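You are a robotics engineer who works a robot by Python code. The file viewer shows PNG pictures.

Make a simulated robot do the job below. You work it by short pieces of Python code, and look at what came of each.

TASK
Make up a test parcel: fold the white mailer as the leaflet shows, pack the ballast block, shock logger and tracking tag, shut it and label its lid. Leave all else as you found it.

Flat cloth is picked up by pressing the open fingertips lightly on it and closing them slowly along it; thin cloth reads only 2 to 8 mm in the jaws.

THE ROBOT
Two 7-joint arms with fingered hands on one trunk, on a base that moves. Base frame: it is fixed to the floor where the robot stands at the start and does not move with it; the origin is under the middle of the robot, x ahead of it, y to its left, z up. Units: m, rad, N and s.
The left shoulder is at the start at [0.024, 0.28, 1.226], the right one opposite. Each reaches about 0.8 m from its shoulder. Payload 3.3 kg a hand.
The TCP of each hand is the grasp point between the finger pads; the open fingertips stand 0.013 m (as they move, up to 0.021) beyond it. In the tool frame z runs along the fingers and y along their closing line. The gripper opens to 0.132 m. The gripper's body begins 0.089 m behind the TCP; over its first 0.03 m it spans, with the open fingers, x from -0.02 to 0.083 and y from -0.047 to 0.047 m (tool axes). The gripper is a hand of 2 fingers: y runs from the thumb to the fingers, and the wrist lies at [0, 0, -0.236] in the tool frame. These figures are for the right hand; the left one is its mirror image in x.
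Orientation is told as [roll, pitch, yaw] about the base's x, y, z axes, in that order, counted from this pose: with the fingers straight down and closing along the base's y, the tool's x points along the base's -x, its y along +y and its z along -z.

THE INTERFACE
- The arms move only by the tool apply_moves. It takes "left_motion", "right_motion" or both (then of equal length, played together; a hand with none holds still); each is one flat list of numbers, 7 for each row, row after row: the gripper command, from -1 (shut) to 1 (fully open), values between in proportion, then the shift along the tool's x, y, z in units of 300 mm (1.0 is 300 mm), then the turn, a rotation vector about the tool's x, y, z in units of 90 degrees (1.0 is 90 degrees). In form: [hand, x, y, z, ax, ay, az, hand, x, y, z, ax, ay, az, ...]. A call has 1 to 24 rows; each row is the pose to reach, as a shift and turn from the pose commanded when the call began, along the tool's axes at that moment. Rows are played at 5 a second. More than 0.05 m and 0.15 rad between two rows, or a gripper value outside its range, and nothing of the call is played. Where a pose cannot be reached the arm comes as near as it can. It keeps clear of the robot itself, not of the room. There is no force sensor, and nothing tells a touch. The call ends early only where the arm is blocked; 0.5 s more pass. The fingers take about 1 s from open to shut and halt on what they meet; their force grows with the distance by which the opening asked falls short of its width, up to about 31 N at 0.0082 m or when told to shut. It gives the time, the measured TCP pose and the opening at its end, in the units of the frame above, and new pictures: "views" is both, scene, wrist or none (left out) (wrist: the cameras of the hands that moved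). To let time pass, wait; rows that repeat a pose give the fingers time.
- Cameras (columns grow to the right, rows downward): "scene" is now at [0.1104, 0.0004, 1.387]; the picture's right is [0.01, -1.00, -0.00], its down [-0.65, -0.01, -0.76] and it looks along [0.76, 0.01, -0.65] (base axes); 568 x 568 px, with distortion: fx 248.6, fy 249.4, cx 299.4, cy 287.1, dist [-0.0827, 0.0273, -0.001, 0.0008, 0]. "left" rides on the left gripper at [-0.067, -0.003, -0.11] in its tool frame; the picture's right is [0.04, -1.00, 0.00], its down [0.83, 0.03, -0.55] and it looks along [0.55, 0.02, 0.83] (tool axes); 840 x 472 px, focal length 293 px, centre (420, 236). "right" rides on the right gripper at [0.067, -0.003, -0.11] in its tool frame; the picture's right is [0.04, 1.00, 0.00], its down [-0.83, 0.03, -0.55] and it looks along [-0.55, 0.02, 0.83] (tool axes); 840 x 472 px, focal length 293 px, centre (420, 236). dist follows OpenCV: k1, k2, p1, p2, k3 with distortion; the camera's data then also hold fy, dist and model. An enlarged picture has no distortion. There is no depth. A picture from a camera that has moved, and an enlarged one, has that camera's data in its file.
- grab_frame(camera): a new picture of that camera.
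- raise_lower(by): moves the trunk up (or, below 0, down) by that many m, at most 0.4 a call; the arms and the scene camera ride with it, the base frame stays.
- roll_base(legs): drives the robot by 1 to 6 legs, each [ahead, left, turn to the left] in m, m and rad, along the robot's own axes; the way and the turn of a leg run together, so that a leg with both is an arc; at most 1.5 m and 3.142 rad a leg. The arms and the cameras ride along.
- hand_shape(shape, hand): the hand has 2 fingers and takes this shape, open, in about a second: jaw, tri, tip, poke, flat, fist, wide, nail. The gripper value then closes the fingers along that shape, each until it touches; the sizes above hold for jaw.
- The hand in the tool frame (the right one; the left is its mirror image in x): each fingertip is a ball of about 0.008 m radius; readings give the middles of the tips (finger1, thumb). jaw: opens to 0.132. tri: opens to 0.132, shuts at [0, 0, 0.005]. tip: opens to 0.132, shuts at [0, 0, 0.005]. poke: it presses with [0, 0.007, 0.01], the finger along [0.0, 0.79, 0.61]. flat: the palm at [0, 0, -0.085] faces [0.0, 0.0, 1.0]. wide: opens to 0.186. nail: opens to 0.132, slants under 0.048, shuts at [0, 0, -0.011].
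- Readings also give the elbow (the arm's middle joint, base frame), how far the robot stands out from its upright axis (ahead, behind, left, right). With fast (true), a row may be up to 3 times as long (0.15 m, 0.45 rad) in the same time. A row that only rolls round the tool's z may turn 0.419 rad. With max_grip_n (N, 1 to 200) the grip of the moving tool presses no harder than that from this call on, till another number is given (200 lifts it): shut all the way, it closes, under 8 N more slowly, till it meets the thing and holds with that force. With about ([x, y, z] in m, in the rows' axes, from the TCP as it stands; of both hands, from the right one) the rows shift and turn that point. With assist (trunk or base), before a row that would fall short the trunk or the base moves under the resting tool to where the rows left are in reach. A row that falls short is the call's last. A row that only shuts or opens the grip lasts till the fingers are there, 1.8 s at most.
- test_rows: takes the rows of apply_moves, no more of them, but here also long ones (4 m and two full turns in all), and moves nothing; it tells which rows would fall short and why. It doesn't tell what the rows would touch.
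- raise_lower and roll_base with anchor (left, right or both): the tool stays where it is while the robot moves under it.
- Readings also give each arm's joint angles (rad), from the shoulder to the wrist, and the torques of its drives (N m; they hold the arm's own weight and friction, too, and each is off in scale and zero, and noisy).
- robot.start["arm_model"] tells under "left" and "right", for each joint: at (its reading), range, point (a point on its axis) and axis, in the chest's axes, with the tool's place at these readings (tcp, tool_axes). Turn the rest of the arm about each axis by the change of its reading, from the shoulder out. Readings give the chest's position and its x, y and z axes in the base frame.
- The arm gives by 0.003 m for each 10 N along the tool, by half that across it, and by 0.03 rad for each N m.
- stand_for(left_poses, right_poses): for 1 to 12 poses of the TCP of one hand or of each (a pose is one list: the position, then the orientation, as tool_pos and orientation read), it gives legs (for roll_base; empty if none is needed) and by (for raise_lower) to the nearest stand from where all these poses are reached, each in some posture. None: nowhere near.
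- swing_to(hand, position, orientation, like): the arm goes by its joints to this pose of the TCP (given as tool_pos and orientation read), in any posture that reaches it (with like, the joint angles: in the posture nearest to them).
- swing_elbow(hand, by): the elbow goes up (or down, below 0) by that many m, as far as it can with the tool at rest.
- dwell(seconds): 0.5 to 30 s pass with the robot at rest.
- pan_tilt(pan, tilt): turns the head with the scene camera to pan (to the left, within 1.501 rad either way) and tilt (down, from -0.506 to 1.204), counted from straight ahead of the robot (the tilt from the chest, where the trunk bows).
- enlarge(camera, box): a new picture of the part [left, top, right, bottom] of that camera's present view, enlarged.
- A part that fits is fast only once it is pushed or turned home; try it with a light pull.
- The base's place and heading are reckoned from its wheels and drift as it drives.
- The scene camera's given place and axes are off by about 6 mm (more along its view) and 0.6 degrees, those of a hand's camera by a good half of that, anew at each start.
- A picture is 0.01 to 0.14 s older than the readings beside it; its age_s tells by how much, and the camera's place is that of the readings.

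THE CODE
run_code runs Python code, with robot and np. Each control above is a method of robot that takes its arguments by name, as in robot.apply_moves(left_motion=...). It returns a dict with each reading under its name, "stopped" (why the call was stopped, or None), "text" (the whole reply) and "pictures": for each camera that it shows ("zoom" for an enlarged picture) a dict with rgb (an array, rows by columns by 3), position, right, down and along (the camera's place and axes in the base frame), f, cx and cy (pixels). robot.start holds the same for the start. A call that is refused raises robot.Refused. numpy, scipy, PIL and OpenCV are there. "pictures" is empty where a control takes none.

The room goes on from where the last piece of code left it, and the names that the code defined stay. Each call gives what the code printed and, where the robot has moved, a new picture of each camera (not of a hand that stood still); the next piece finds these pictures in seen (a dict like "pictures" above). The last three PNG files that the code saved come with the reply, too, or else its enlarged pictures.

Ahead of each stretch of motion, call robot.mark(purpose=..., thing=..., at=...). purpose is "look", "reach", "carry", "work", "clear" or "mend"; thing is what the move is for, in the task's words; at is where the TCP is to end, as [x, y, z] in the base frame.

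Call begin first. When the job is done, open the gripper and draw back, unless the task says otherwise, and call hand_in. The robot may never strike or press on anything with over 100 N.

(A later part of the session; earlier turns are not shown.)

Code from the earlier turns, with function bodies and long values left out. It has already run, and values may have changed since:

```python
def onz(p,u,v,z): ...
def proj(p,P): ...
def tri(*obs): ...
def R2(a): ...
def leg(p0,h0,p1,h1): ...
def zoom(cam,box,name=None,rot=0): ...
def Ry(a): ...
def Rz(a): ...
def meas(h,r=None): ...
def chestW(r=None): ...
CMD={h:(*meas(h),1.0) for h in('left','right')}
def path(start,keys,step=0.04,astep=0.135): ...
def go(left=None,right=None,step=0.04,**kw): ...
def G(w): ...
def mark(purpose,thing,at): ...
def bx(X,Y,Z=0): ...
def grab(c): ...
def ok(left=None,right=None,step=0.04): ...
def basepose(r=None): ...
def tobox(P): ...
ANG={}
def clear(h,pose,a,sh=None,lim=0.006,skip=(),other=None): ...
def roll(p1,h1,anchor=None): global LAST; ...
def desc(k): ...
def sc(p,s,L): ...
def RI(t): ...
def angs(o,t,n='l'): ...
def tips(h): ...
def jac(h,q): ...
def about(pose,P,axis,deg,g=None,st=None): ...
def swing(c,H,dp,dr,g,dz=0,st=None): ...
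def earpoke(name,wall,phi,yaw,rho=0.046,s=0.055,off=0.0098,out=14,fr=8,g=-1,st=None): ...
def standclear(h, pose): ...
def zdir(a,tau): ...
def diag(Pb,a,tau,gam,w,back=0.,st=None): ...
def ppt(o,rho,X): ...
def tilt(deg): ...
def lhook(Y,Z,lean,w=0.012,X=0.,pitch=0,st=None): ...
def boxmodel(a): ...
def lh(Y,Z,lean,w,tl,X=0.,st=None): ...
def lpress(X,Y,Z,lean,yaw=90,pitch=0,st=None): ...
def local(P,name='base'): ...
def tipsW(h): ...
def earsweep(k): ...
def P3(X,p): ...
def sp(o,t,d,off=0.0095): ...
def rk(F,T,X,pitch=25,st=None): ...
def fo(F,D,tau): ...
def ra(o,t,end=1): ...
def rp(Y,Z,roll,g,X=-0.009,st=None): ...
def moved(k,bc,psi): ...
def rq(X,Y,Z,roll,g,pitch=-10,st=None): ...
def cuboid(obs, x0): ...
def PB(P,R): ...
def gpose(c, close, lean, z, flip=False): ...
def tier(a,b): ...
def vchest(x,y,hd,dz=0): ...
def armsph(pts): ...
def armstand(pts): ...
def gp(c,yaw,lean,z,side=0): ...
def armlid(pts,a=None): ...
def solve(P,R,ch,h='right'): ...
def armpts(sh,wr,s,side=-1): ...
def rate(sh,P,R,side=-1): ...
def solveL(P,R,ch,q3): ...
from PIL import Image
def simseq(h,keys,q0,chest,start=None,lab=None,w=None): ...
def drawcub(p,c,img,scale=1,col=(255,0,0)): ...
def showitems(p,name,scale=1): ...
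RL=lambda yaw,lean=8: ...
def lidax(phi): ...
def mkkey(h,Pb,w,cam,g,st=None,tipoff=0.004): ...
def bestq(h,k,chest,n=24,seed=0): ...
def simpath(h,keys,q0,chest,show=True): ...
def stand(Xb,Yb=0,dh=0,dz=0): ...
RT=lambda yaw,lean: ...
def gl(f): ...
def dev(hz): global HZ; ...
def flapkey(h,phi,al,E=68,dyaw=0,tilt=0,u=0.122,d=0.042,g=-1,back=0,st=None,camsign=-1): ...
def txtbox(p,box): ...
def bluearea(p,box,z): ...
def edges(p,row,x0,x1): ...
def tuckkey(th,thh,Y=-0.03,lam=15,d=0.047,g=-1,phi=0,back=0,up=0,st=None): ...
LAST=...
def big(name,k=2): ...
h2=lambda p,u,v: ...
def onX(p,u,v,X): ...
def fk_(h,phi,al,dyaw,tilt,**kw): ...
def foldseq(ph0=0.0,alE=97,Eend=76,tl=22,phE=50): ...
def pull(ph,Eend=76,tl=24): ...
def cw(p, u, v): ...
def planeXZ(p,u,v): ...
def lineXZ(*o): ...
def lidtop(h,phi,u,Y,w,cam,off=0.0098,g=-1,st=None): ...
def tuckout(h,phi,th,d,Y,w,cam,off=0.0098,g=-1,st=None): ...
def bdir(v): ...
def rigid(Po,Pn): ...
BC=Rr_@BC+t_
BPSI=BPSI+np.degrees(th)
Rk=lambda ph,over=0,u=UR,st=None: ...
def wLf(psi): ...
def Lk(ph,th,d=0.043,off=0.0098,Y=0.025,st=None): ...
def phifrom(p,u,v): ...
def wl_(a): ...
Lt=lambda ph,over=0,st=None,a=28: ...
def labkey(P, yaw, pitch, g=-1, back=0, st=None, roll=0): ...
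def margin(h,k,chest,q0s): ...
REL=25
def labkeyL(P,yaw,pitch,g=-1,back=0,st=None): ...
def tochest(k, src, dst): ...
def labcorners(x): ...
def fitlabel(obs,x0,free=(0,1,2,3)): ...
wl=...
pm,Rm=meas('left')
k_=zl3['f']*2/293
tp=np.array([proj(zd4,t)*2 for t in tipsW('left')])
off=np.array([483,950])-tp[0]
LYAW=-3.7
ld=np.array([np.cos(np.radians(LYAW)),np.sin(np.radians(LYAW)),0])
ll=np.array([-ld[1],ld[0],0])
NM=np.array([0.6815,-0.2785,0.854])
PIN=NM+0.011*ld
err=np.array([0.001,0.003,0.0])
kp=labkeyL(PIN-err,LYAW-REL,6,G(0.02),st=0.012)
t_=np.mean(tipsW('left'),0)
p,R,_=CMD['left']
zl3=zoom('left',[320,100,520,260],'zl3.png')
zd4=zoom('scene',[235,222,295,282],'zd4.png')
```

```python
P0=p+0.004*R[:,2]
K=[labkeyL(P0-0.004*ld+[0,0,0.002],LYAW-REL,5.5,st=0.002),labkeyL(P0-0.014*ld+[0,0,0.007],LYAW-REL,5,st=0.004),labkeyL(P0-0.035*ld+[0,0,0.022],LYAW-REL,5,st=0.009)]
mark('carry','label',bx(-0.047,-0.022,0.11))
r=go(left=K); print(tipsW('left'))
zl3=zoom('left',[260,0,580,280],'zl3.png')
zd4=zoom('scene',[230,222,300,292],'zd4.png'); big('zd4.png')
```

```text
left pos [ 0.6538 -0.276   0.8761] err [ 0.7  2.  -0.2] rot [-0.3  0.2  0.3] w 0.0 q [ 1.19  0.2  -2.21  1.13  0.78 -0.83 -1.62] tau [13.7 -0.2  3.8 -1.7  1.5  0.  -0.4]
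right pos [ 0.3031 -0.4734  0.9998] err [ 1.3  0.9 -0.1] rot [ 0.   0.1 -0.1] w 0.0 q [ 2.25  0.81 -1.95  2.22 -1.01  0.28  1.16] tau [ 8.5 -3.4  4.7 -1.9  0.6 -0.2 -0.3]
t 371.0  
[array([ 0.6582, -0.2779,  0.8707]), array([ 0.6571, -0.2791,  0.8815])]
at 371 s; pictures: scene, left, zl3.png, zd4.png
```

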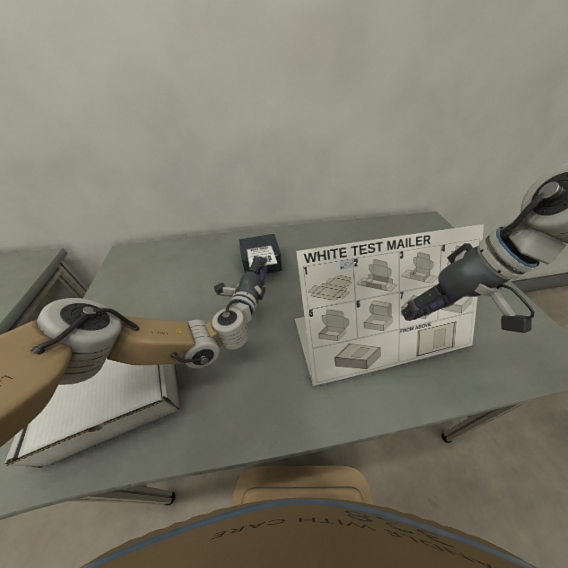

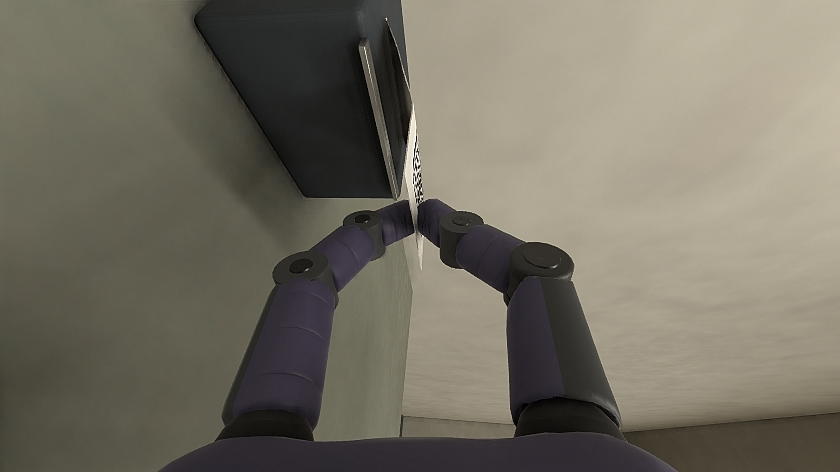

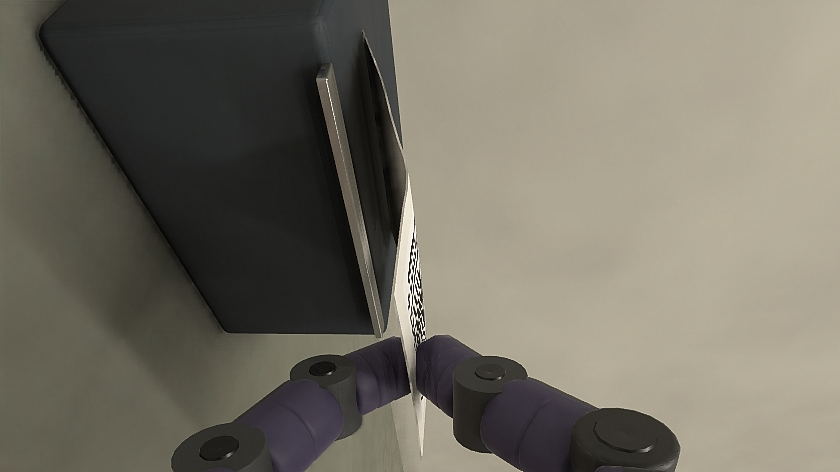

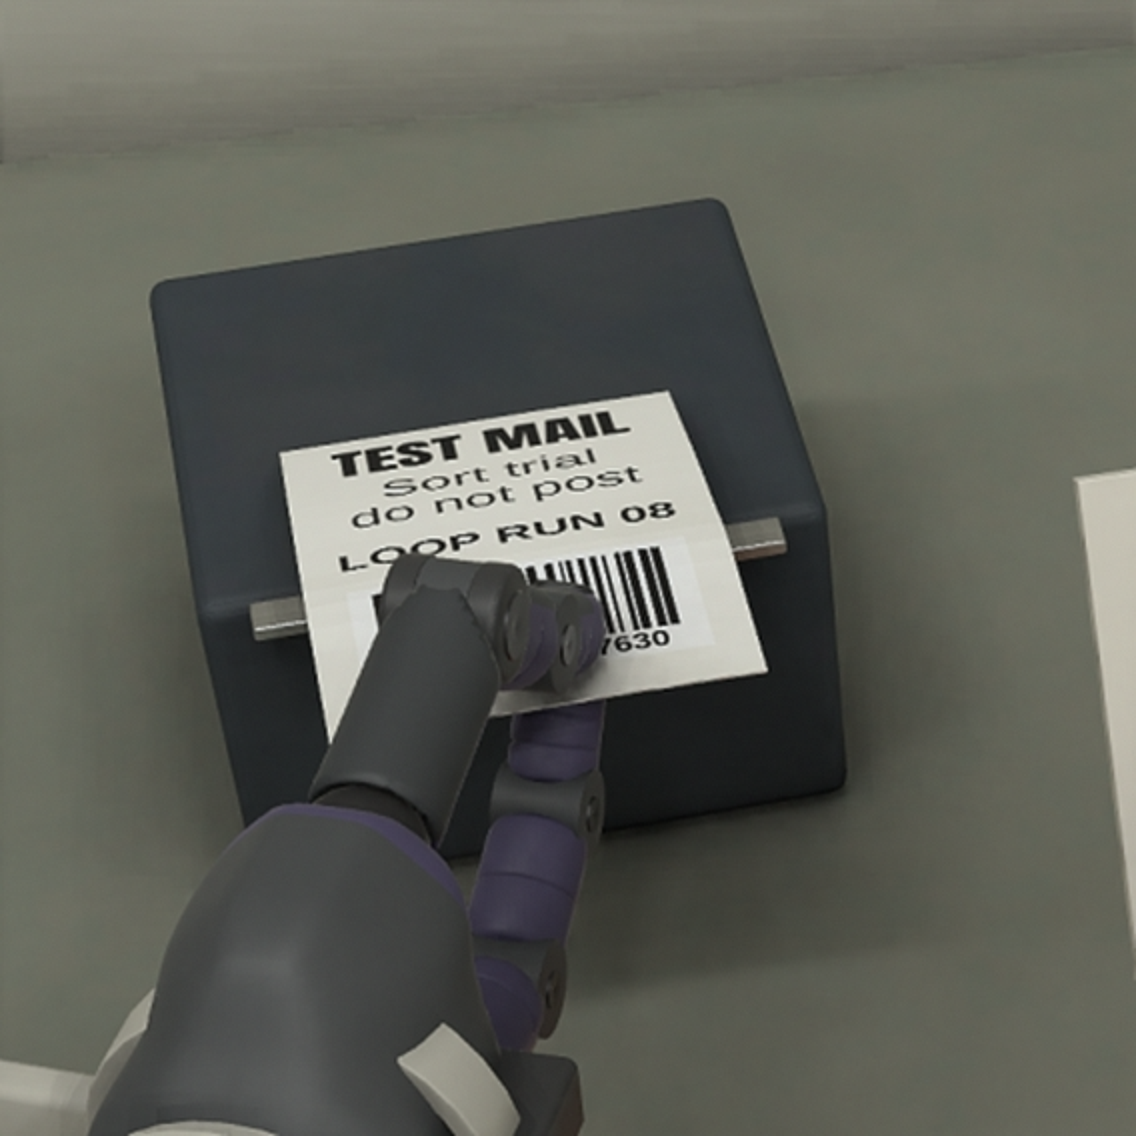

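```python
NOW=(basepose()[0],np.degrees(basepose()[1]))
ride=np.r_[NOW[0]+R2(np.radians(NOW[1]))@np.array([0.535,0.125]),0.96]
K=[labkeyL(P0-0.055*ld+[0,0.005,0.055],LYAW-REL,5,st=0.018),labkeyL(ride,NOW[1]-19,5,st=0.03)]
print(ride); simpath('left',[CMD['left']]+K,LAST['left_joint angles'],chestW())
print(min(standclear('left',r_)[1] for r_ in path(CMD['left'],K)))
if ok(left=K):
    r=go(left=K); print(tipsW('left'))
    wl=grab('left'); Image.fromarray(wl['rgb']).save('wl.png'); big('wl.png')
    zd4=zoom('scene',[205,222,305,322],'zd4.png'); big('zd4.png')
```

```text
[ 0.5612 -0.2228  0.96  ]
  0 err 0.000 q [ 1.18  0.19 -2.2   1.09  0.76 -0.81 -1.6 ] reach 0.494 elb [ 0.28  0.31 -0.12] j5 [ 0.37  0.21 -0.27] wr [ 0.41  0.15 -0.27]
  1 err 0.000 q [ 1.26  0.26 -2.22  1.34  0.85 -0.92 -1.73] reach 0.459 elb [ 0.28  0.33 -0.1 ] j5 [ 0.35  0.21 -0.24] wr [ 0.39  0.15 -0.23]
  2 err 0.000 q [ 1.16  0.59 -2.04  1.92  1.12 -0.79 -2.33] reach 0.354 elb [ 0.25  0.42 -0.11] j5 [ 0.27  0.25 -0.22] wr [ 0.3   0.2  -0.19]
0.102
left pos [ 0.5581 -0.2175  0.9598] err [ 0.1  3.  -0.5] rot [-0.1  0.1  0.1] w 0.0 q [ 1.21  0.58 -2.12  1.94  1.18 -0.8  -2.32] tau [11.   1.   4.5  0.7  1.1  0.7 -0.4]
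right pos [ 0.3035 -0.4731  0.9997] err [ 1.7  1.2 -0.2] rot [ 0.   0.1 -0.1] w 0.0 q [ 2.25  0.8  -1.95  2.22 -1.01  0.28  1.16] tau [ 8.5 -3.4  4.7 -1.6  0.6 -0.2 -0.3]
t 373.0  
[array([ 0.5623, -0.22  ,  0.9544]), array([ 0.5609, -0.2211,  0.9652])]
at 373 s; pictures: scene, left, wl.png, zd4.png
```

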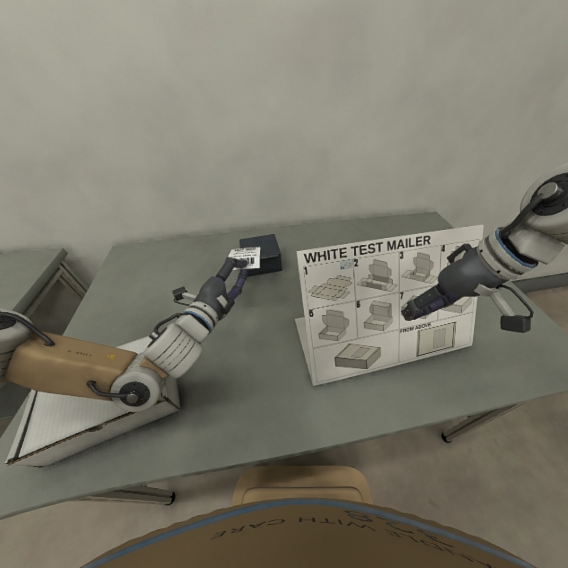

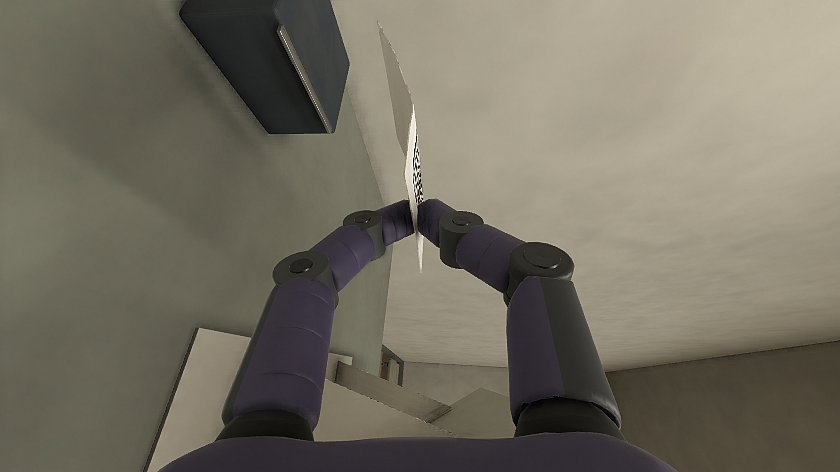

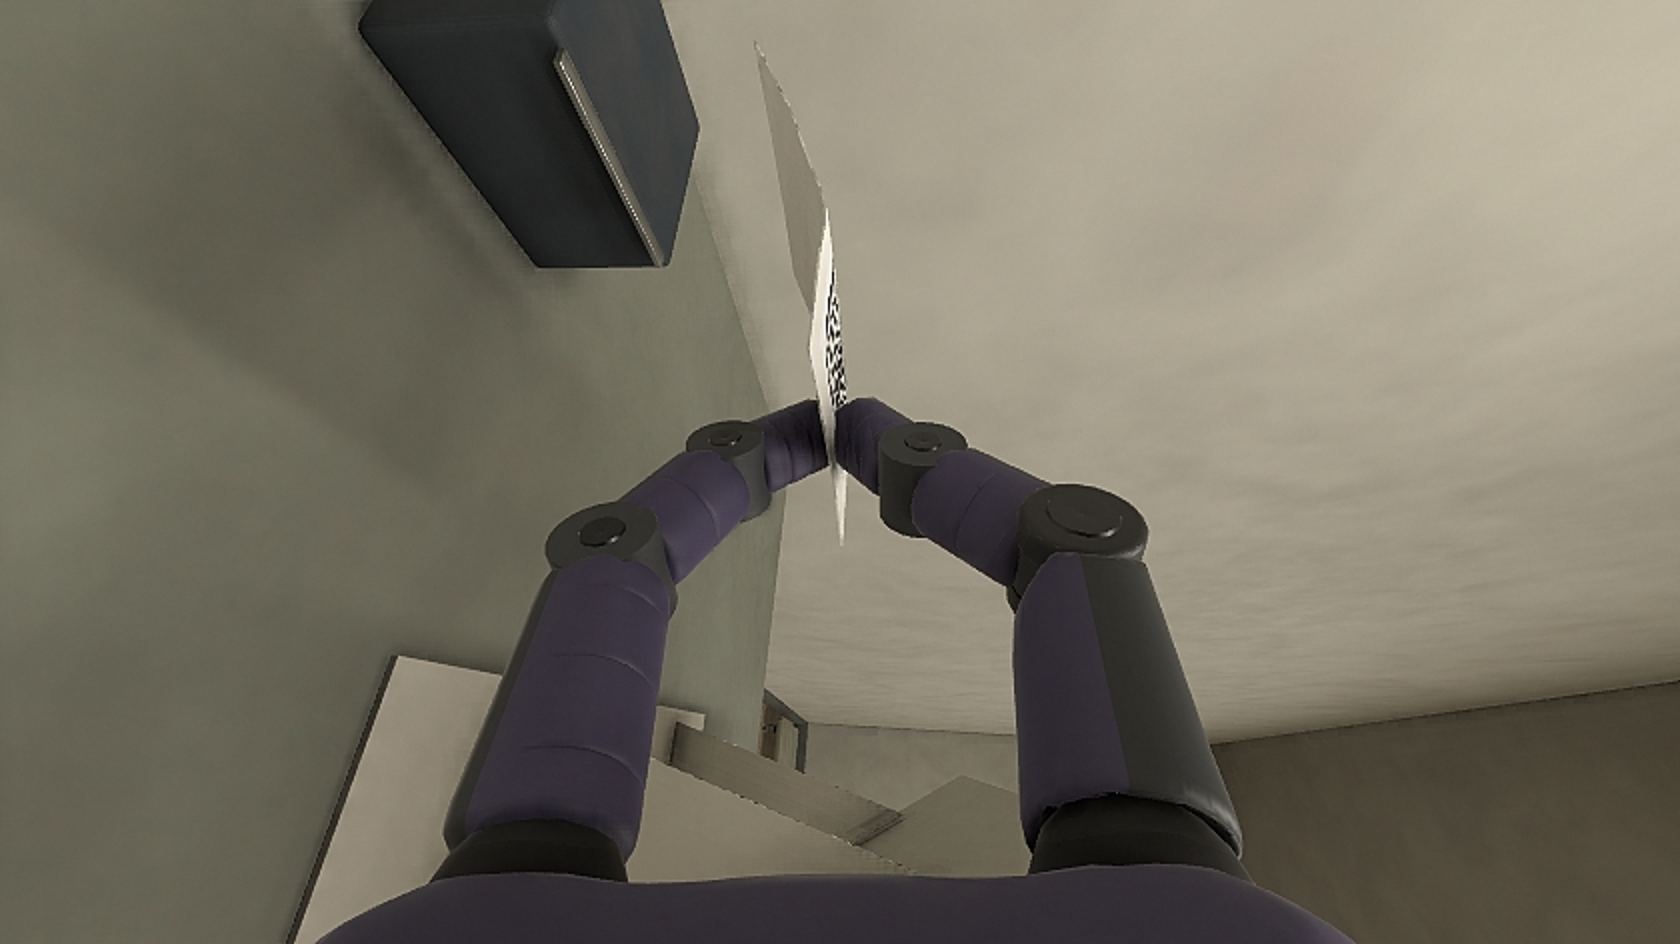

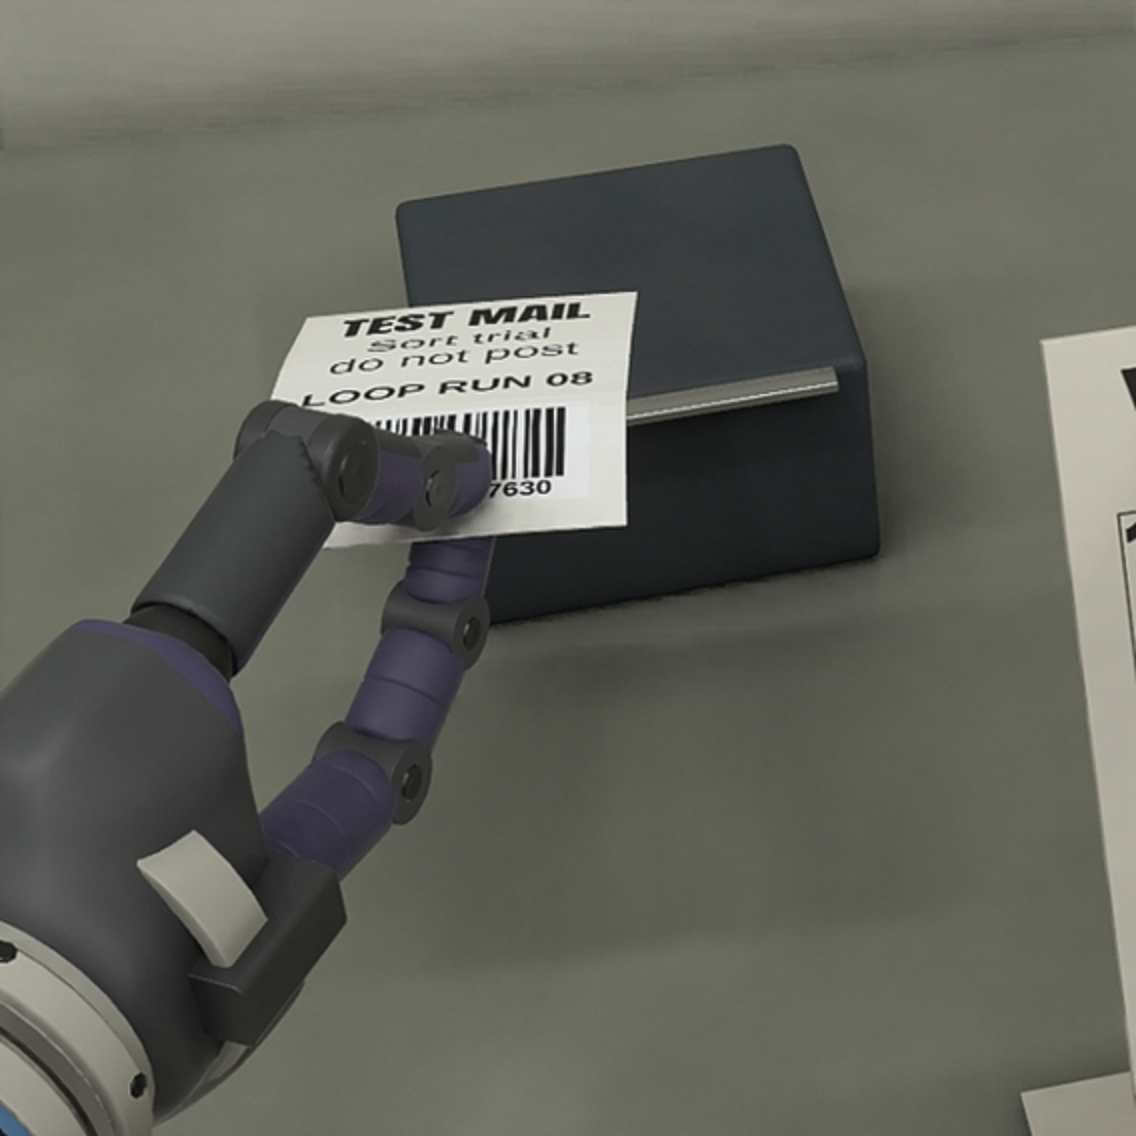

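```python
pm,Rm=meas('left')
LT={}
for nm,a_,b_ in(('FL',(305,318),(755,41)),('FR',(637,292),(795,277)),('NR',(626,525),(842,545))):
    P_,e=tri(h2(zd4,*a_),h2(wl,b_[0]+2.4,b_[1]+10)); LT[nm]=Rm.T@(P_-pm); print(nm,P_.round(4),e,LT[nm].round(4))
print([ (proj(zd4,t)*2).round(0) for t in tipsW('left')])
print('far edge',np.linalg.norm(LT['FL']-LT['FR']).round(4),'chord',np.linalg.norm(LT['FR']-LT['NR']).round(4))
d=Rm@(LT['FL']-LT['FR']); print('yaw',np.degrees(np.arctan2(d[1],d[0]))-90,'roll',np.degrees(np.arcsin(d[2]/np.linalg.norm(d))))
d=Rm@(LT['FR']-LT['NR']); print('yaw',np.degrees(np.arctan2(d[1],d[0])),'slope',np.degrees(np.arcsin(d[2]/np.linalg.norm(d))), 'expected yaw',NOW[1]-19+25)
def layk(Pb,tilt,g=-1,st=None,back=0,dyaw=0):
    k=labkeyL(np.zeros(3),-REL+dyaw,3); R=Rz(BPSI)@Ry(tilt)@k[1]
    k=(bx(*Pb)-(0.004+back)*R[:,2],R,g); return k+(st,) if st else k
print(layk((0,0,0),15)[1][:,2].round(2))
for Xb,Yb,dh in((-0.52,-0.04,5),(-0.53,-0.09,8),(-0.50,-0.10,10),(-0.55,-0.07,5)):
    ch=stand(Xb,Yb,dh,0.003); S4=(bx(Xb,Yb)[:2],BPSI+dh); k0=tochest(CMD['left'],NOW,S4)
    print((Xb,Yb,dh),tobox(k0[0]).round(3))
    simpath('left',[k0,layk((-0.05,-0.022,0.15),10),layk((-0.05,-0.022,0.108),14),layk((-0.05,-0.022,0.095),28),layk((-0.05,-0.022,0.10),24,back=0.05)],LAST['left_joint angles'],ch)
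    wR=np.array([-0.3,-0.42,0.86]); b_=margin('right',mkkey('right',np.array([0.04,-0.022,0.085]),wR,np.array([-0.55,-0.7,-0.5]),-1),ch,[[1.8,0.05,-2.1,1.1,-0.8,0.35,0.9]]); print('  R',None if b_ is None else b_[1].round(2))
```

```text
FL [ 0.6626 -0.1992  0.9355] [0.0011, 0.0011] [-0.0764  0.0176  0.0756]
FR [ 0.6477 -0.2743  0.936 ] [0.0017, 0.0017] [-0.0069  0.0144  0.1075]
NR [ 0.5429 -0.2535  0.959 ] [0.0005, 0.0005] [0.038  0.0001 0.0089]
[array([449., 517.]), array([447., 479.])]
far edge 0.0766 chord 0.1093
yaw -11.234915788751152 roll -0.4319984226846291
yaw -11.23222657591927 slope -12.126846710511192 expected yaw -11.131438074411612
[ 0.9  -0.32 -0.28]
(-0.52, -0.04, 5) [-0.002  0.132  0.179]
  0 err 0.000 q [ 1.12  0.59 -1.99  1.94  1.12 -0.79 -2.38] reach 0.351 elb [ 0.24  0.42 -0.12] j5 [ 0.26  0.25 -0.22] wr [ 0.3   0.2  -0.19]
  1 err 0.000 q [ 1.05  0.27 -1.96  1.9   1.03 -0.93 -2.39] reach 0.361 elb [ 0.26  0.33 -0.15] j5 [ 0.23  0.15 -0.22] wr [ 0.26  0.09 -0.19]
  2 err 0.000 q [ 1.01  0.28 -1.96  1.81  0.9  -0.9  -2.24] reach 0.379 elb [ 0.25  0.34 -0.16] j5 [ 0.24  0.15 -0.24] wr [ 0.26  0.09 -0.21]
  3 err 0.000 q [ 1.    0.36 -1.63  1.88  0.12 -1.01 -1.73] reach 0.376 elb [ 0.25  0.36 -0.15] j5 [ 0.28  0.16 -0.18] wr [ 0.28  0.09 -0.18]
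  4 err 0.000 q [ 1.09  0.4  -1.92  2.1   0.7  -1.12 -2.08] reach 0.325 elb [ 0.26  0.37 -0.14] j5 [ 0.23  0.18 -0.19] wr [ 0.24  0.12 -0.17]
  R [ 1.78  0.09 -2.21  1.22 -0.51  0.17  0.49]
(-0.53, -0.09, 8) [-0.022  0.109  0.179]
  0 err 0.000 q [ 1.12  0.59 -1.99  1.94  1.12 -0.79 -2.38] reach 0.351 elb [ 0.24  0.42 -0.12] j5 [ 0.26  0.25 -0.22] wr [ 0.3   0.2  -0.19]
  1 err 0.000 q [ 1.14  0.4  -1.99  1.92  0.83 -0.84 -2.17] reach 0.360 elb [ 0.26  0.37 -0.12] j5 [ 0.26  0.19 -0.21] wr [ 0.28  0.13 -0.19]
  2 err 0.000 q [ 1.1   0.39 -2.    1.84  0.74 -0.81 -2.05] reach 0.378 elb [ 0.26  0.37 -0.13] j5 [ 0.26  0.19 -0.23] wr [ 0.29  0.13 -0.21]
  3 err 0.000 q [ 1.19  0.44 -1.78  1.88  0.04 -0.87 -1.51] reach 0.376 elb [ 0.27  0.38 -0.11] j5 [ 0.3   0.19 -0.16] wr [ 0.31  0.12 -0.18]
  4 err 0.000 q [ 1.18  0.55 -1.91  2.11  0.4  -0.98 -1.8 ] reach 0.325 elb [ 0.25  0.41 -0.11] j5 [ 0.26  0.22 -0.17] wr [ 0.26  0.15 -0.17]
  R [ 1.75 -0.   -2.21  1.08 -0.53  0.2   0.54]
(-0.5, -0.1, 10) [0.001 0.117 0.179]
  0 err 0.000 q [ 1.12  0.59 -1.99  1.94  1.12 -0.79 -2.38] reach 0.351 elb [ 0.24  0.42 -0.12] j5 [ 0.26  0.25 -0.22] wr [ 0.3   0.2  -0.19]
  1 err 0.000 q [ 1.11  0.41 -2.03  2.01  0.94 -0.84 -2.3 ] reach 0.341 elb [ 0.26  0.37 -0.13] j5 [ 0.24  0.19 -0.21] wr [ 0.26  0.13 -0.19]
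  2 err 0.000 q [ 1.08  0.4  -2.04  1.92  0.84 -0.81 -2.16] reach 0.360 elb [ 0.25  0.37 -0.14] j5 [ 0.24  0.2  -0.23] wr [ 0.26  0.13 -0.21]
  3 err 0.000 q [ 1.2   0.46 -1.86  1.97  0.13 -0.91 -1.55] reach 0.357 elb [ 0.27  0.39 -0.1 ] j5 [ 0.28  0.2  -0.17] wr [ 0.28  0.13 -0.18]
  4 err 0.000 q [ 1.18  0.55 -2.    2.19  0.57 -0.99 -1.95] reach 0.306 elb [ 0.25  0.41 -0.11] j5 [ 0.23  0.22 -0.18] wr [ 0.24  0.16 -0.17]
  R [ 1.79  0.07 -2.17  1.3  -0.57  0.05  0.62]
(-0.55, -0.07, 5) [-0.032  0.102  0.179]
  0 err 0.000 q [ 1.12  0.59 -1.99  1.94  1.12 -0.79 -2.38] reach 0.351 elb [ 0.24  0.42 -0.12] j5 [ 0.26  0.25 -0.22] wr [ 0.3   0.2  -0.19]
  1 err 0.000 q [ 1.14  0.38 -1.96  1.87  0.81 -0.87 -2.14] reach 0.371 elb [ 0.27  0.36 -0.13] j5 [ 0.27  0.18 -0.21] wr [ 0.29  0.12 -0.19]
  2 err 0.000 q [ 1.09  0.37 -1.96  1.78  0.72 -0.83 -2.03] reach 0.389 elb [ 0.26  0.36 -0.14] j5 [ 0.27  0.18 -0.23] wr [ 0.3   0.12 -0.21]
  3 err 0.000 q [ 1.14  0.43 -1.7   1.83  0.01 -0.89 -1.53] reach 0.387 elb [ 0.27  0.38 -0.12] j5 [ 0.31  0.19 -0.17] wr [ 0.32  0.12 -0.18]
  4 err 0.000 q [ 1.15  0.53 -1.84  2.06  0.36 -1.01 -1.79] reach 0.335 elb [ 0.25  0.4  -0.11] j5 [ 0.26  0.21 -0.17] wr [ 0.27  0.14 -0.17]
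  R [ 1.69 -0.07 -2.2   0.86 -0.55  0.33  0.41]
at 373 s; pictures: none, as the robot has not moved
```

```python
S4=(bx(-0.515,-0.10)[:2],BPSI+9); print(S4)
a,l,t=leg(NOW[0],np.radians(NOW[1]),S4[0],np.radians(S4[1])); print(a,l,t)
pp=NOW[0].copy();hh=np.radians(NOW[1]); mins=[]
for i in range(60):
    pp=pp+R2(hh+t/120)@np.array([a,l])/60; hh+=t/60
    if i%6==5:
        st_=(pp,np.degrees(hh)); mins.append((float(standclear('right',tochest(CMD['right'],NOW,st_))[1]),clear('left',tochest(CMD['left'],NOW,st_),ANG,lim=0.03)))
print(mins)
if min(m[0] for m in mins)>0.05:
    r=roll(S4[0],np.radians(S4[1]))
    zs=zoom('scene',[205,228,397,420],'zs.png'); big('zs.png')
    wl=grab('left'); wr=grab('right'); Image.fromarray(wr['rgb']).save('wr.png'); big('wr.png')
```

```text
(array([-0.0746, -0.0491]), np.float64(15.869655961417923))
-0.090471519695761 0.13650305823085204 0.5759777476854889
[(0.089, {}), (0.084, {}), (0.081, {}), (0.079, {}), (0.08, {}), (0.088, {}), (0.096, {}), (0.115, {}), (0.14, {}), (0.17, {})]
base (array([-0.0752, -0.05  ]), 0.27400000000000013)
left pos [0.4043 0.216  0.9608] err [0. 0. 0.] rot [0. 0. 0.] w 0.0 q [ 1.21  0.58 -2.12  1.94  1.18 -0.8  -2.32] tau [10.8  1.5  4.6  0.6  1.1  0.6 -0.4]
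right pos [ 0.3257 -0.1356  0.9994] err [0. 0. 0.] rot [0. 0. 0.] w 0.0 q [ 2.25  0.8  -1.95  2.22 -1.01  0.28  1.16] tau [ 8.8 -2.6  4.7 -1.8  0.6 -0.2 -0.3]
t 375.3
at 375 s; pictures: scene, right, left, zs.png, wr.png
```

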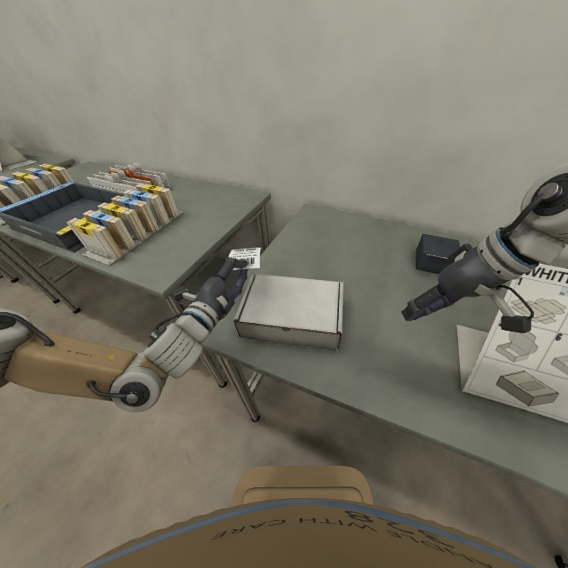

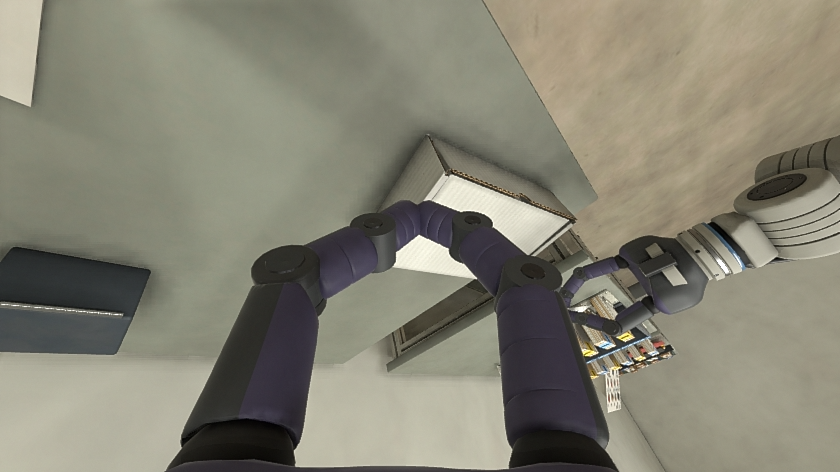

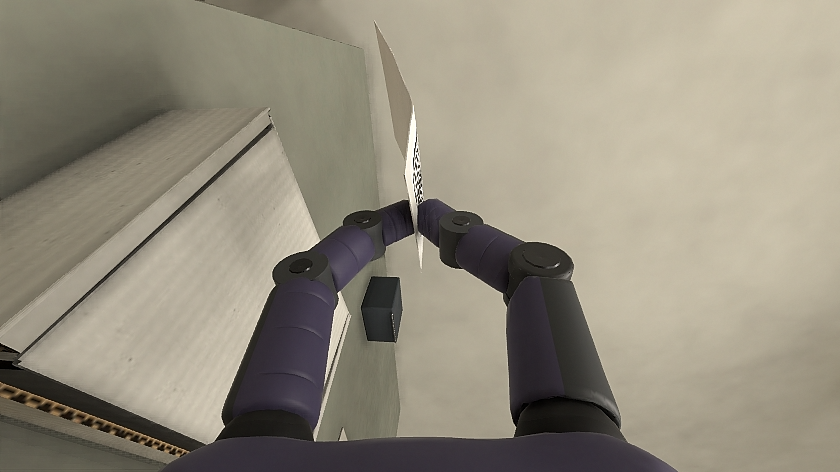

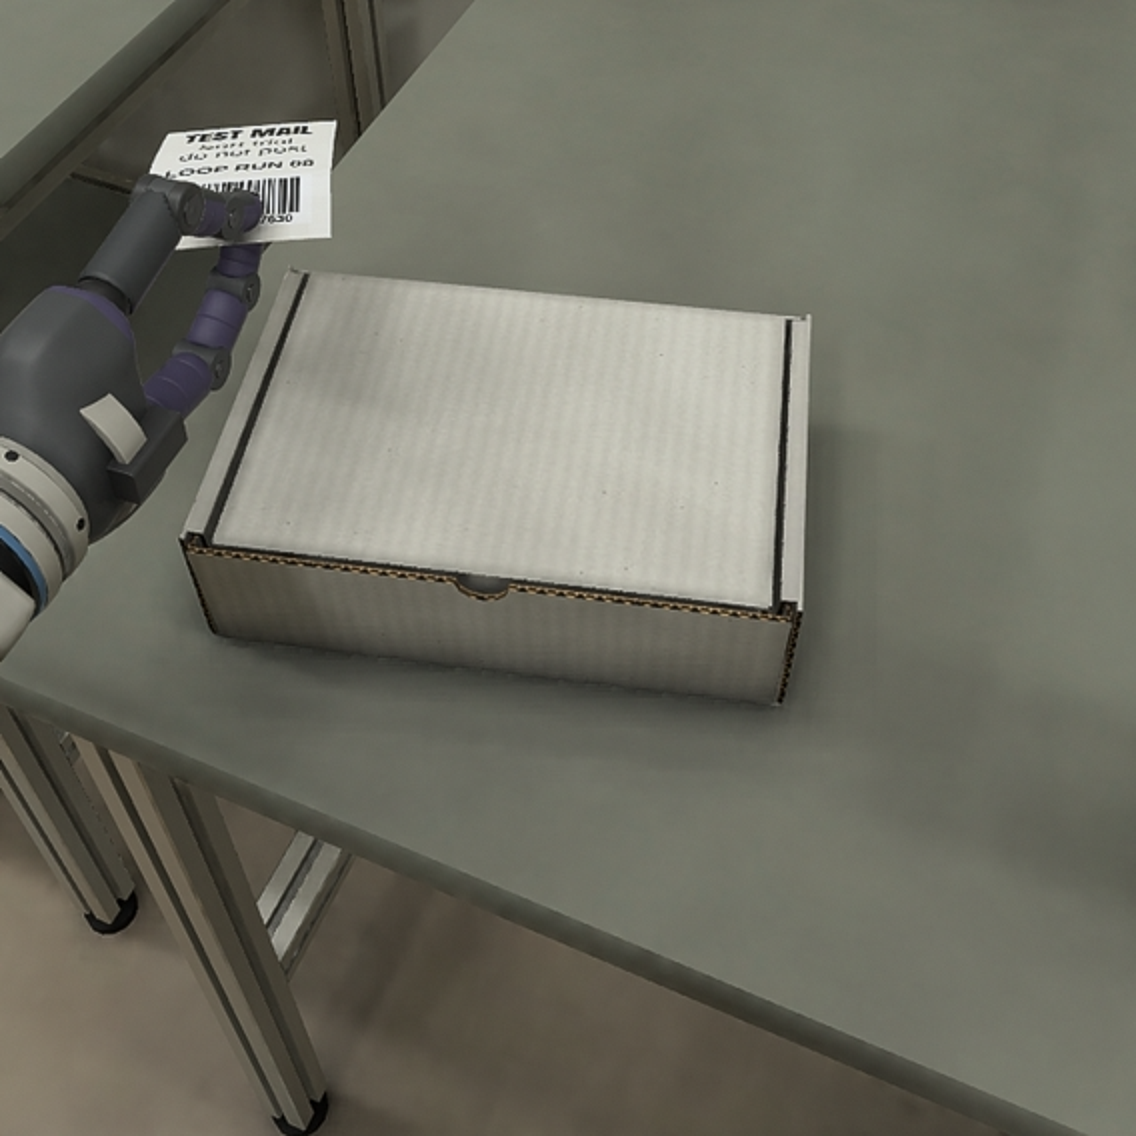

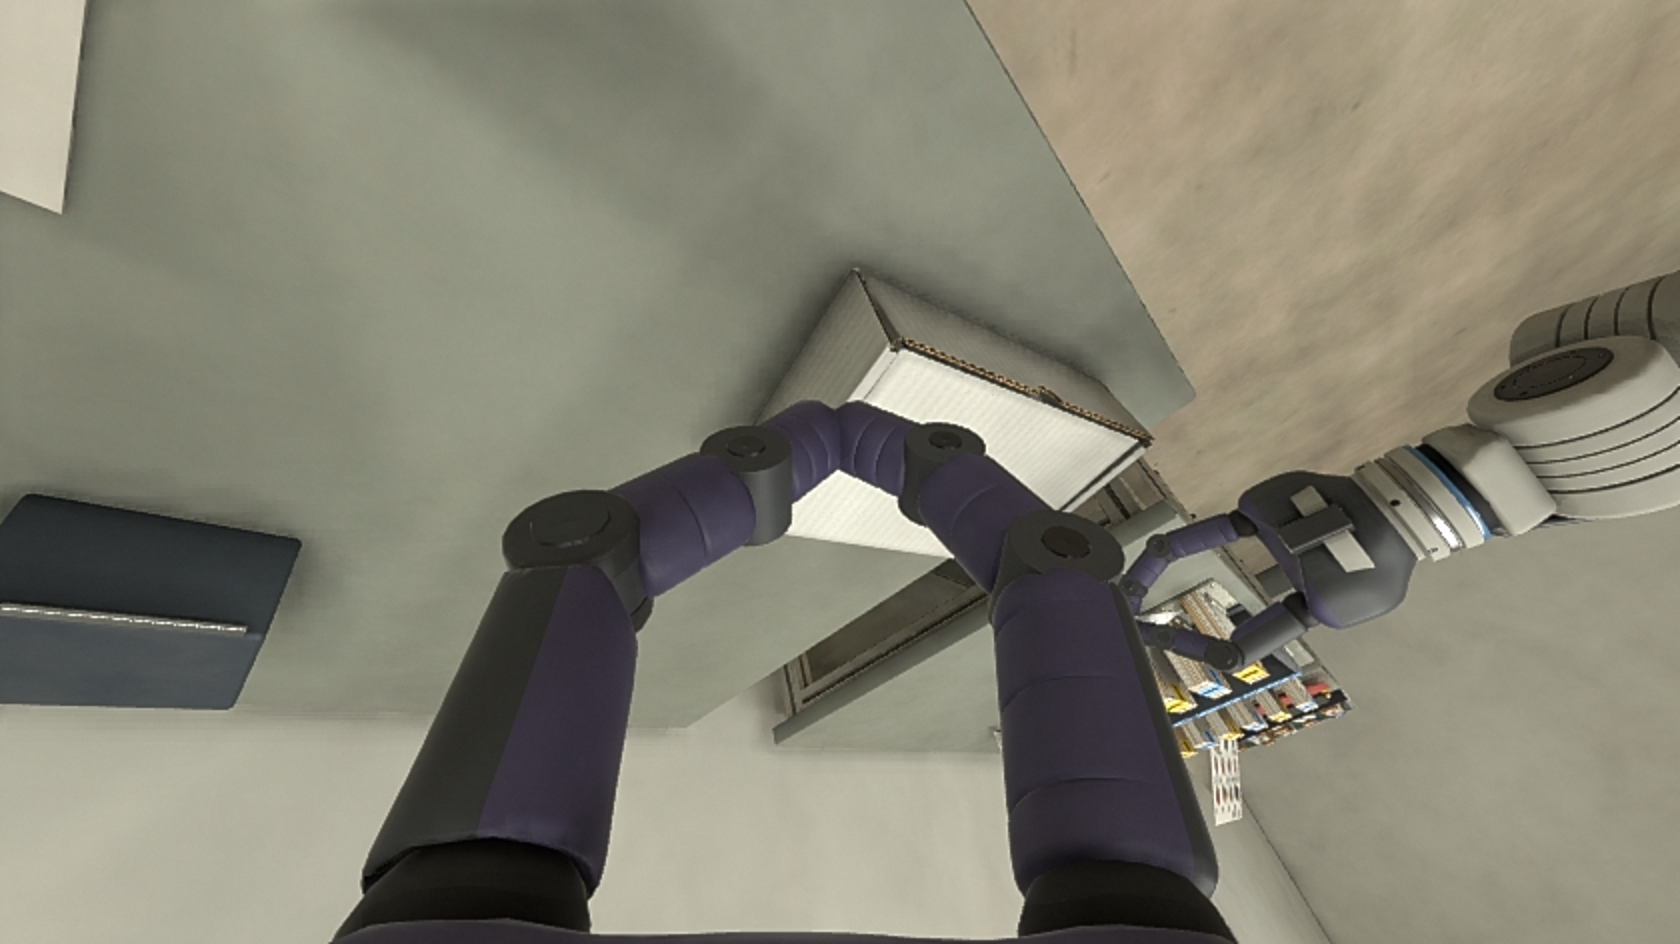

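```python
print(tri(h2(zs,310,273),(wl,272+1.2,127+5)),tri(h2(zs,216,542),(wl,21+1.2,361+5)),tri(h2(zs,772,607),h2(wr,903+20,348+10)))
ZL=0.8565
Q=np.array([onz(*h2(zs,u,v),ZL) for u,v in((310,273),(786,319),(772,607),(216,542))])
c=Q.mean(0); dx=(Q[0]-Q[3]+Q[1]-Q[2])/2; dy=(Q[0]-Q[1]+Q[3]-Q[2])/2
print(c,np.linalg.norm(dx),np.linalg.norm(dy),np.degrees(np.arctan2(dx[1],dx[0])),np.degrees(np.arctan2(dy[1],dy[0]))-90, tobox(c),BPSI)
pm,Rm=meas('left')
LT={}
for nm,a_,b_ in(('FL',(168,133),(374.5,20)),('FR',(336,121),(397,137)),('NR',(332,237),(421,268))):
    P_,e=tri(h2(zs,*a_),(wl,b_[0]+1.2,b_[1]+5)); LT[nm]=Rm.T@(P_-pm); print(nm,P_.round(4),e,LT[nm].round(4))
hy=np.degrees(np.arctan2(Rm[1,2],Rm[0,2]))
d=Rm@(LT['FL']-LT['FR']); print('rel yaw',np.degrees(np.arctan2(d[1],d[0]))-90-hy,'roll',np.degrees(np.arcsin(d[2]/np.linalg.norm(d))))
d=Rm@(LT['FR']-LT['NR']); print('rel yaw',np.degrees(np.arctan2(d[1],d[0]))-hy,'slope',np.degrees(np.arcsin(d[2]/np.linalg.norm(d))))
```

```text
(array([0.4884, 0.2325, 0.8557]), [0.0006, 0.0006]) (array([0.334 , 0.2126, 0.8469]), [0.0003, 0.0003]) (array([ 0.3517, -0.0168,  0.865 ]), [0.0008, 0.0008])
[0.4227 0.1066 0.8565] 0.16267417201356885 0.22910488377797095 7.864334962330708 7.363493390066893 [-0.0026 -0.0048  0.0755] 6.869655961417923
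FL [0.4821 0.288  0.9345] [0.0006, 0.0006] [-0.0767  0.0196  0.0751]
FR [0.509  0.2172 0.936 ] [0.0004, 0.0004] [-0.0077  0.0156  0.1061]
NR [0.4122 0.1784 0.9587] [0.0008, 0.0008] [0.0371 0.0013 0.0103]
rel yaw 24.373083283334537 roll -1.1090032370745597
rel yaw 25.41931314898027 slope -12.300612028313166
at 375 s; pictures: none, as the robot has not moved
```

```python
BC=(0.4227,0.1066) if not isinstance(BC,np.ndarray) else np.array([0.4227,0.1066]+list(BC[2:]))
BPSI_old=BPSI
print(BC,BPSI_old)
```

```text
[0.4227 0.1066] 6.869655961417923
at 375 s; pictures: none, as the robot has not moved
```

```python
BPSI=7.6
s=grab('scene'); Image.fromarray(s['rgb']).resize((1136,1136),Image.LANCZOS).save('s.png')
zs=zoom('scene',[205,228,397,420],'zs.png')
print(LT, REL)
print(meas('left'),meas('right'))
l=grab('left'); Image.fromarray(l['rgb']).save('l.png')
print(zs['rgb'].shape)
```

```text
{'FL': array([-0.0767,  0.0196,  0.0751]), 'FR': array([-0.0077,  0.0156,  0.1061]), 'NR': array([0.0371, 0.0013, 0.0103])} 25
(array([0.4043, 0.216 , 0.9608]), array([[-0.0618, -0.0867,  0.9943],
       [-0.9981,  0.0024, -0.0618],
       [ 0.003 , -0.9962, -0.0867]])) (array([ 0.3257, -0.1356,  0.9994]), array([[-0.8116, -0.5786,  0.0812],
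       [-0.5168,  0.7757,  0.3622],
       [-0.2725,  0.252 , -0.9286]]))
(568, 568, 3)
at 375 s; pictures: s.png, zs.png, l.png
```

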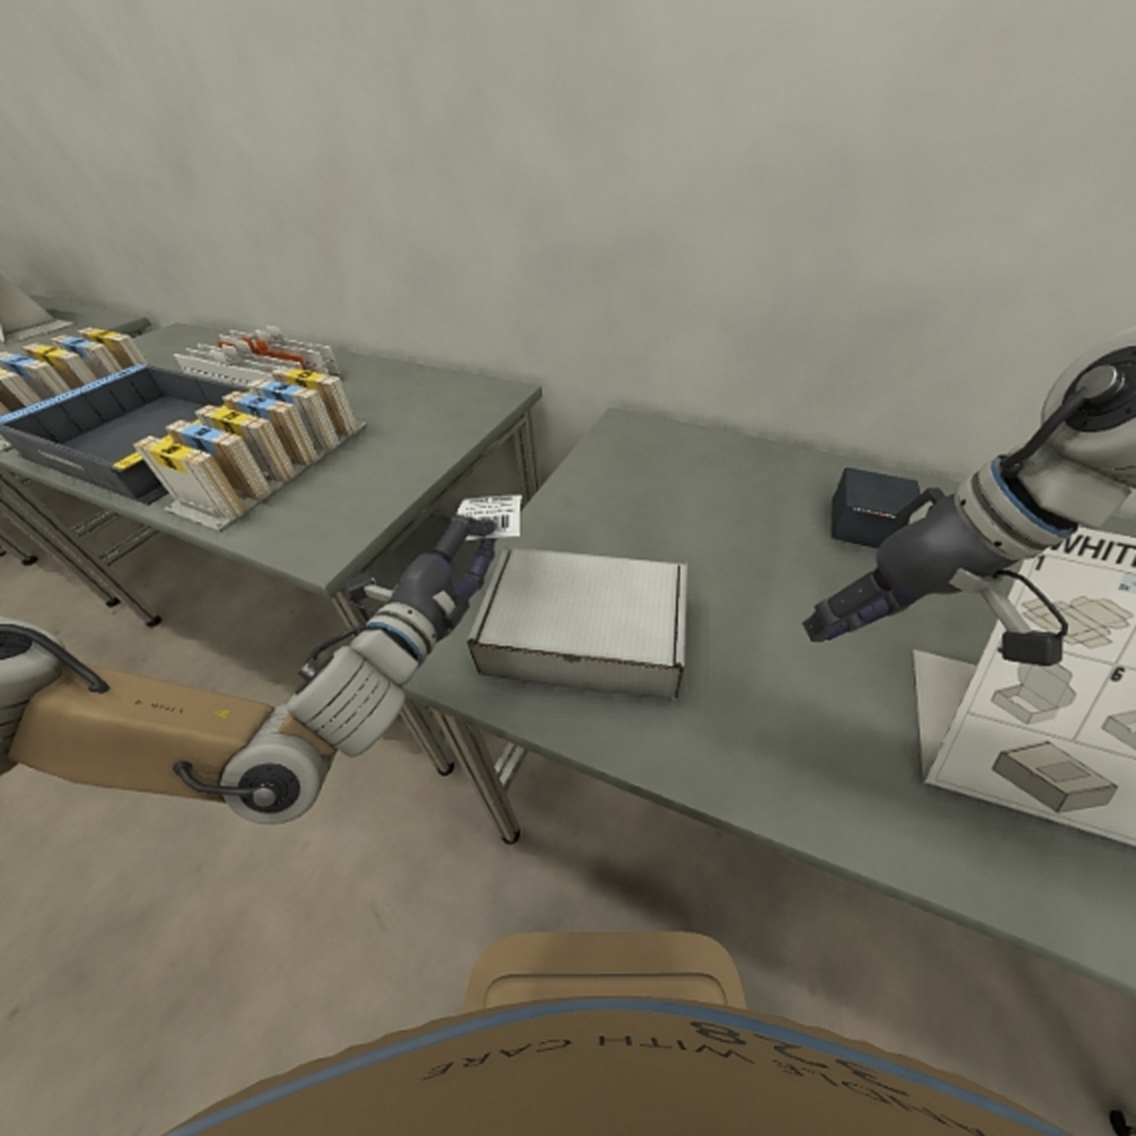

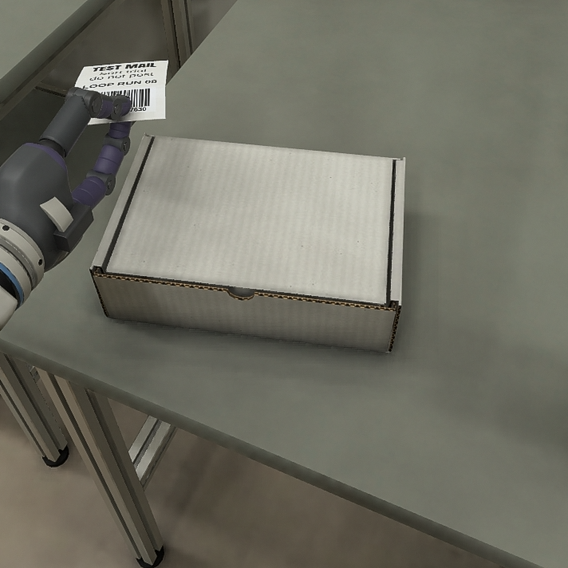

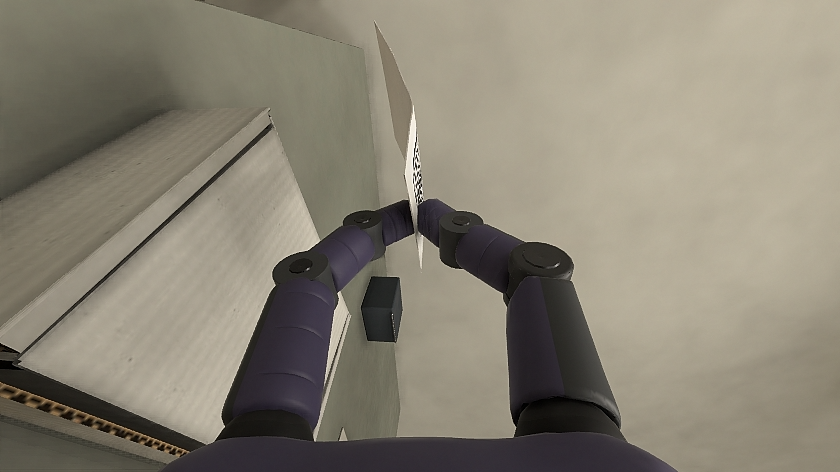

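```python
wR=np.array((-0.3,-0.42,0.86));cR=np.array((-0.55,-0.7,-0.5))
def rk(X,Y,Z,st=None,w=wR,c=cR): return mkkey('right',(X,Y,Z),np.array(w,float),np.array(c,float),-1,st)
def labW(key):
    p,R=key[0],key[1]
    return {k:tobox(p+R@v) for k,v in LT.items()}
for Z,tilt in [(0.15,10),(0.112,10),(0.112,14),(0.108,18),(0.102,24),(0.095,32)]:
    k=layk((-0.047,-0.02,Z),tilt)
    print(Z,tilt,{a:b.round(3) for a,b in labW(k).items()},clear('left',k,ANG,lim=0.02,other=rk(0.035,-0.02,0.085)))
print(clear('right',rk(0.035,-0.02,0.085),ANG,lim=0.02))
KL=[layk((-0.047,-0.02,0.15),10)]
KR=[rk(0.04,-0.11,0.16)]
print(ok(left=KL,right=KR))
print(ok(right=KR+[rk(0.035,-0.02,0.12),rk(0.035,-0.02,0.083),rk(-0.05,-0.02,0.083),rk(-0.05,0.01,0.083),rk(0.045,0.01,0.083),rk(0.045,-0.05,0.083),rk(-0.05,-0.05,0.083)]))
print(tobox(CMD['left'][0]),tobox(CMD['right'][0]))
```

```text
0.15 10 {'FL': array([0.043, 0.02 , 0.11 ]), 'FR': array([ 0.043, -0.056,  0.113]), 'NR': array([-0.057, -0.056,  0.15 ])} {'other': 'ttip-fp+14'}
0.112 10 {'FL': array([0.043, 0.02 , 0.072]), 'FR': array([ 0.043, -0.056,  0.075]), 'NR': array([-0.057, -0.056,  0.112])} {'F': 'fp+8o', 'L': 'fm+12o', 'T': 'fm+12o', 'other': 'ttip-fp+17'}
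0.112 14 {'FL': array([0.04 , 0.02 , 0.066]), 'FR': array([ 0.04 , -0.056,  0.069]), 'NR': array([-0.057, -0.056,  0.113])} {'F': 'fp+11o', 'L': 'fm+14o', 'T': 'fm+15o', 'other': 'ttip-fp+16'}
0.108 18 {'FL': array([0.037, 0.02 , 0.056]), 'FR': array([ 0.037, -0.056,  0.059]), 'NR': array([-0.057, -0.056,  0.11 ])} {'F': 'fp+12o', 'L': 'fm+13o', 'T': 'fm+14o', 'other': 'ttip-fp+17'}
0.102 24 {'FL': array([0.031, 0.02 , 0.042]), 'FR': array([ 0.031, -0.056,  0.044]), 'NR': array([-0.057, -0.056,  0.105])} {'F': 'fm+12i', 'L': 'fm+11o', 'T': 'fm+12o', 'other': 'ttip-fp+19'}
0.095 32 {'FL': array([0.022, 0.02 , 0.024]), 'FR': array([ 0.022, -0.056,  0.027]), 'NR': array([-0.056, -0.056,  0.099])} {'F': 'fm+10o', 'L': 'fm+8o', 'T': 'fm+9i', 'other': 'tm-fp+19'}
{'L': 'ttip+5o'}
True
True
[-0.0037  0.1109  0.1798] [-0.1282 -0.2272  0.2184]
at 375 s; pictures: scene
```

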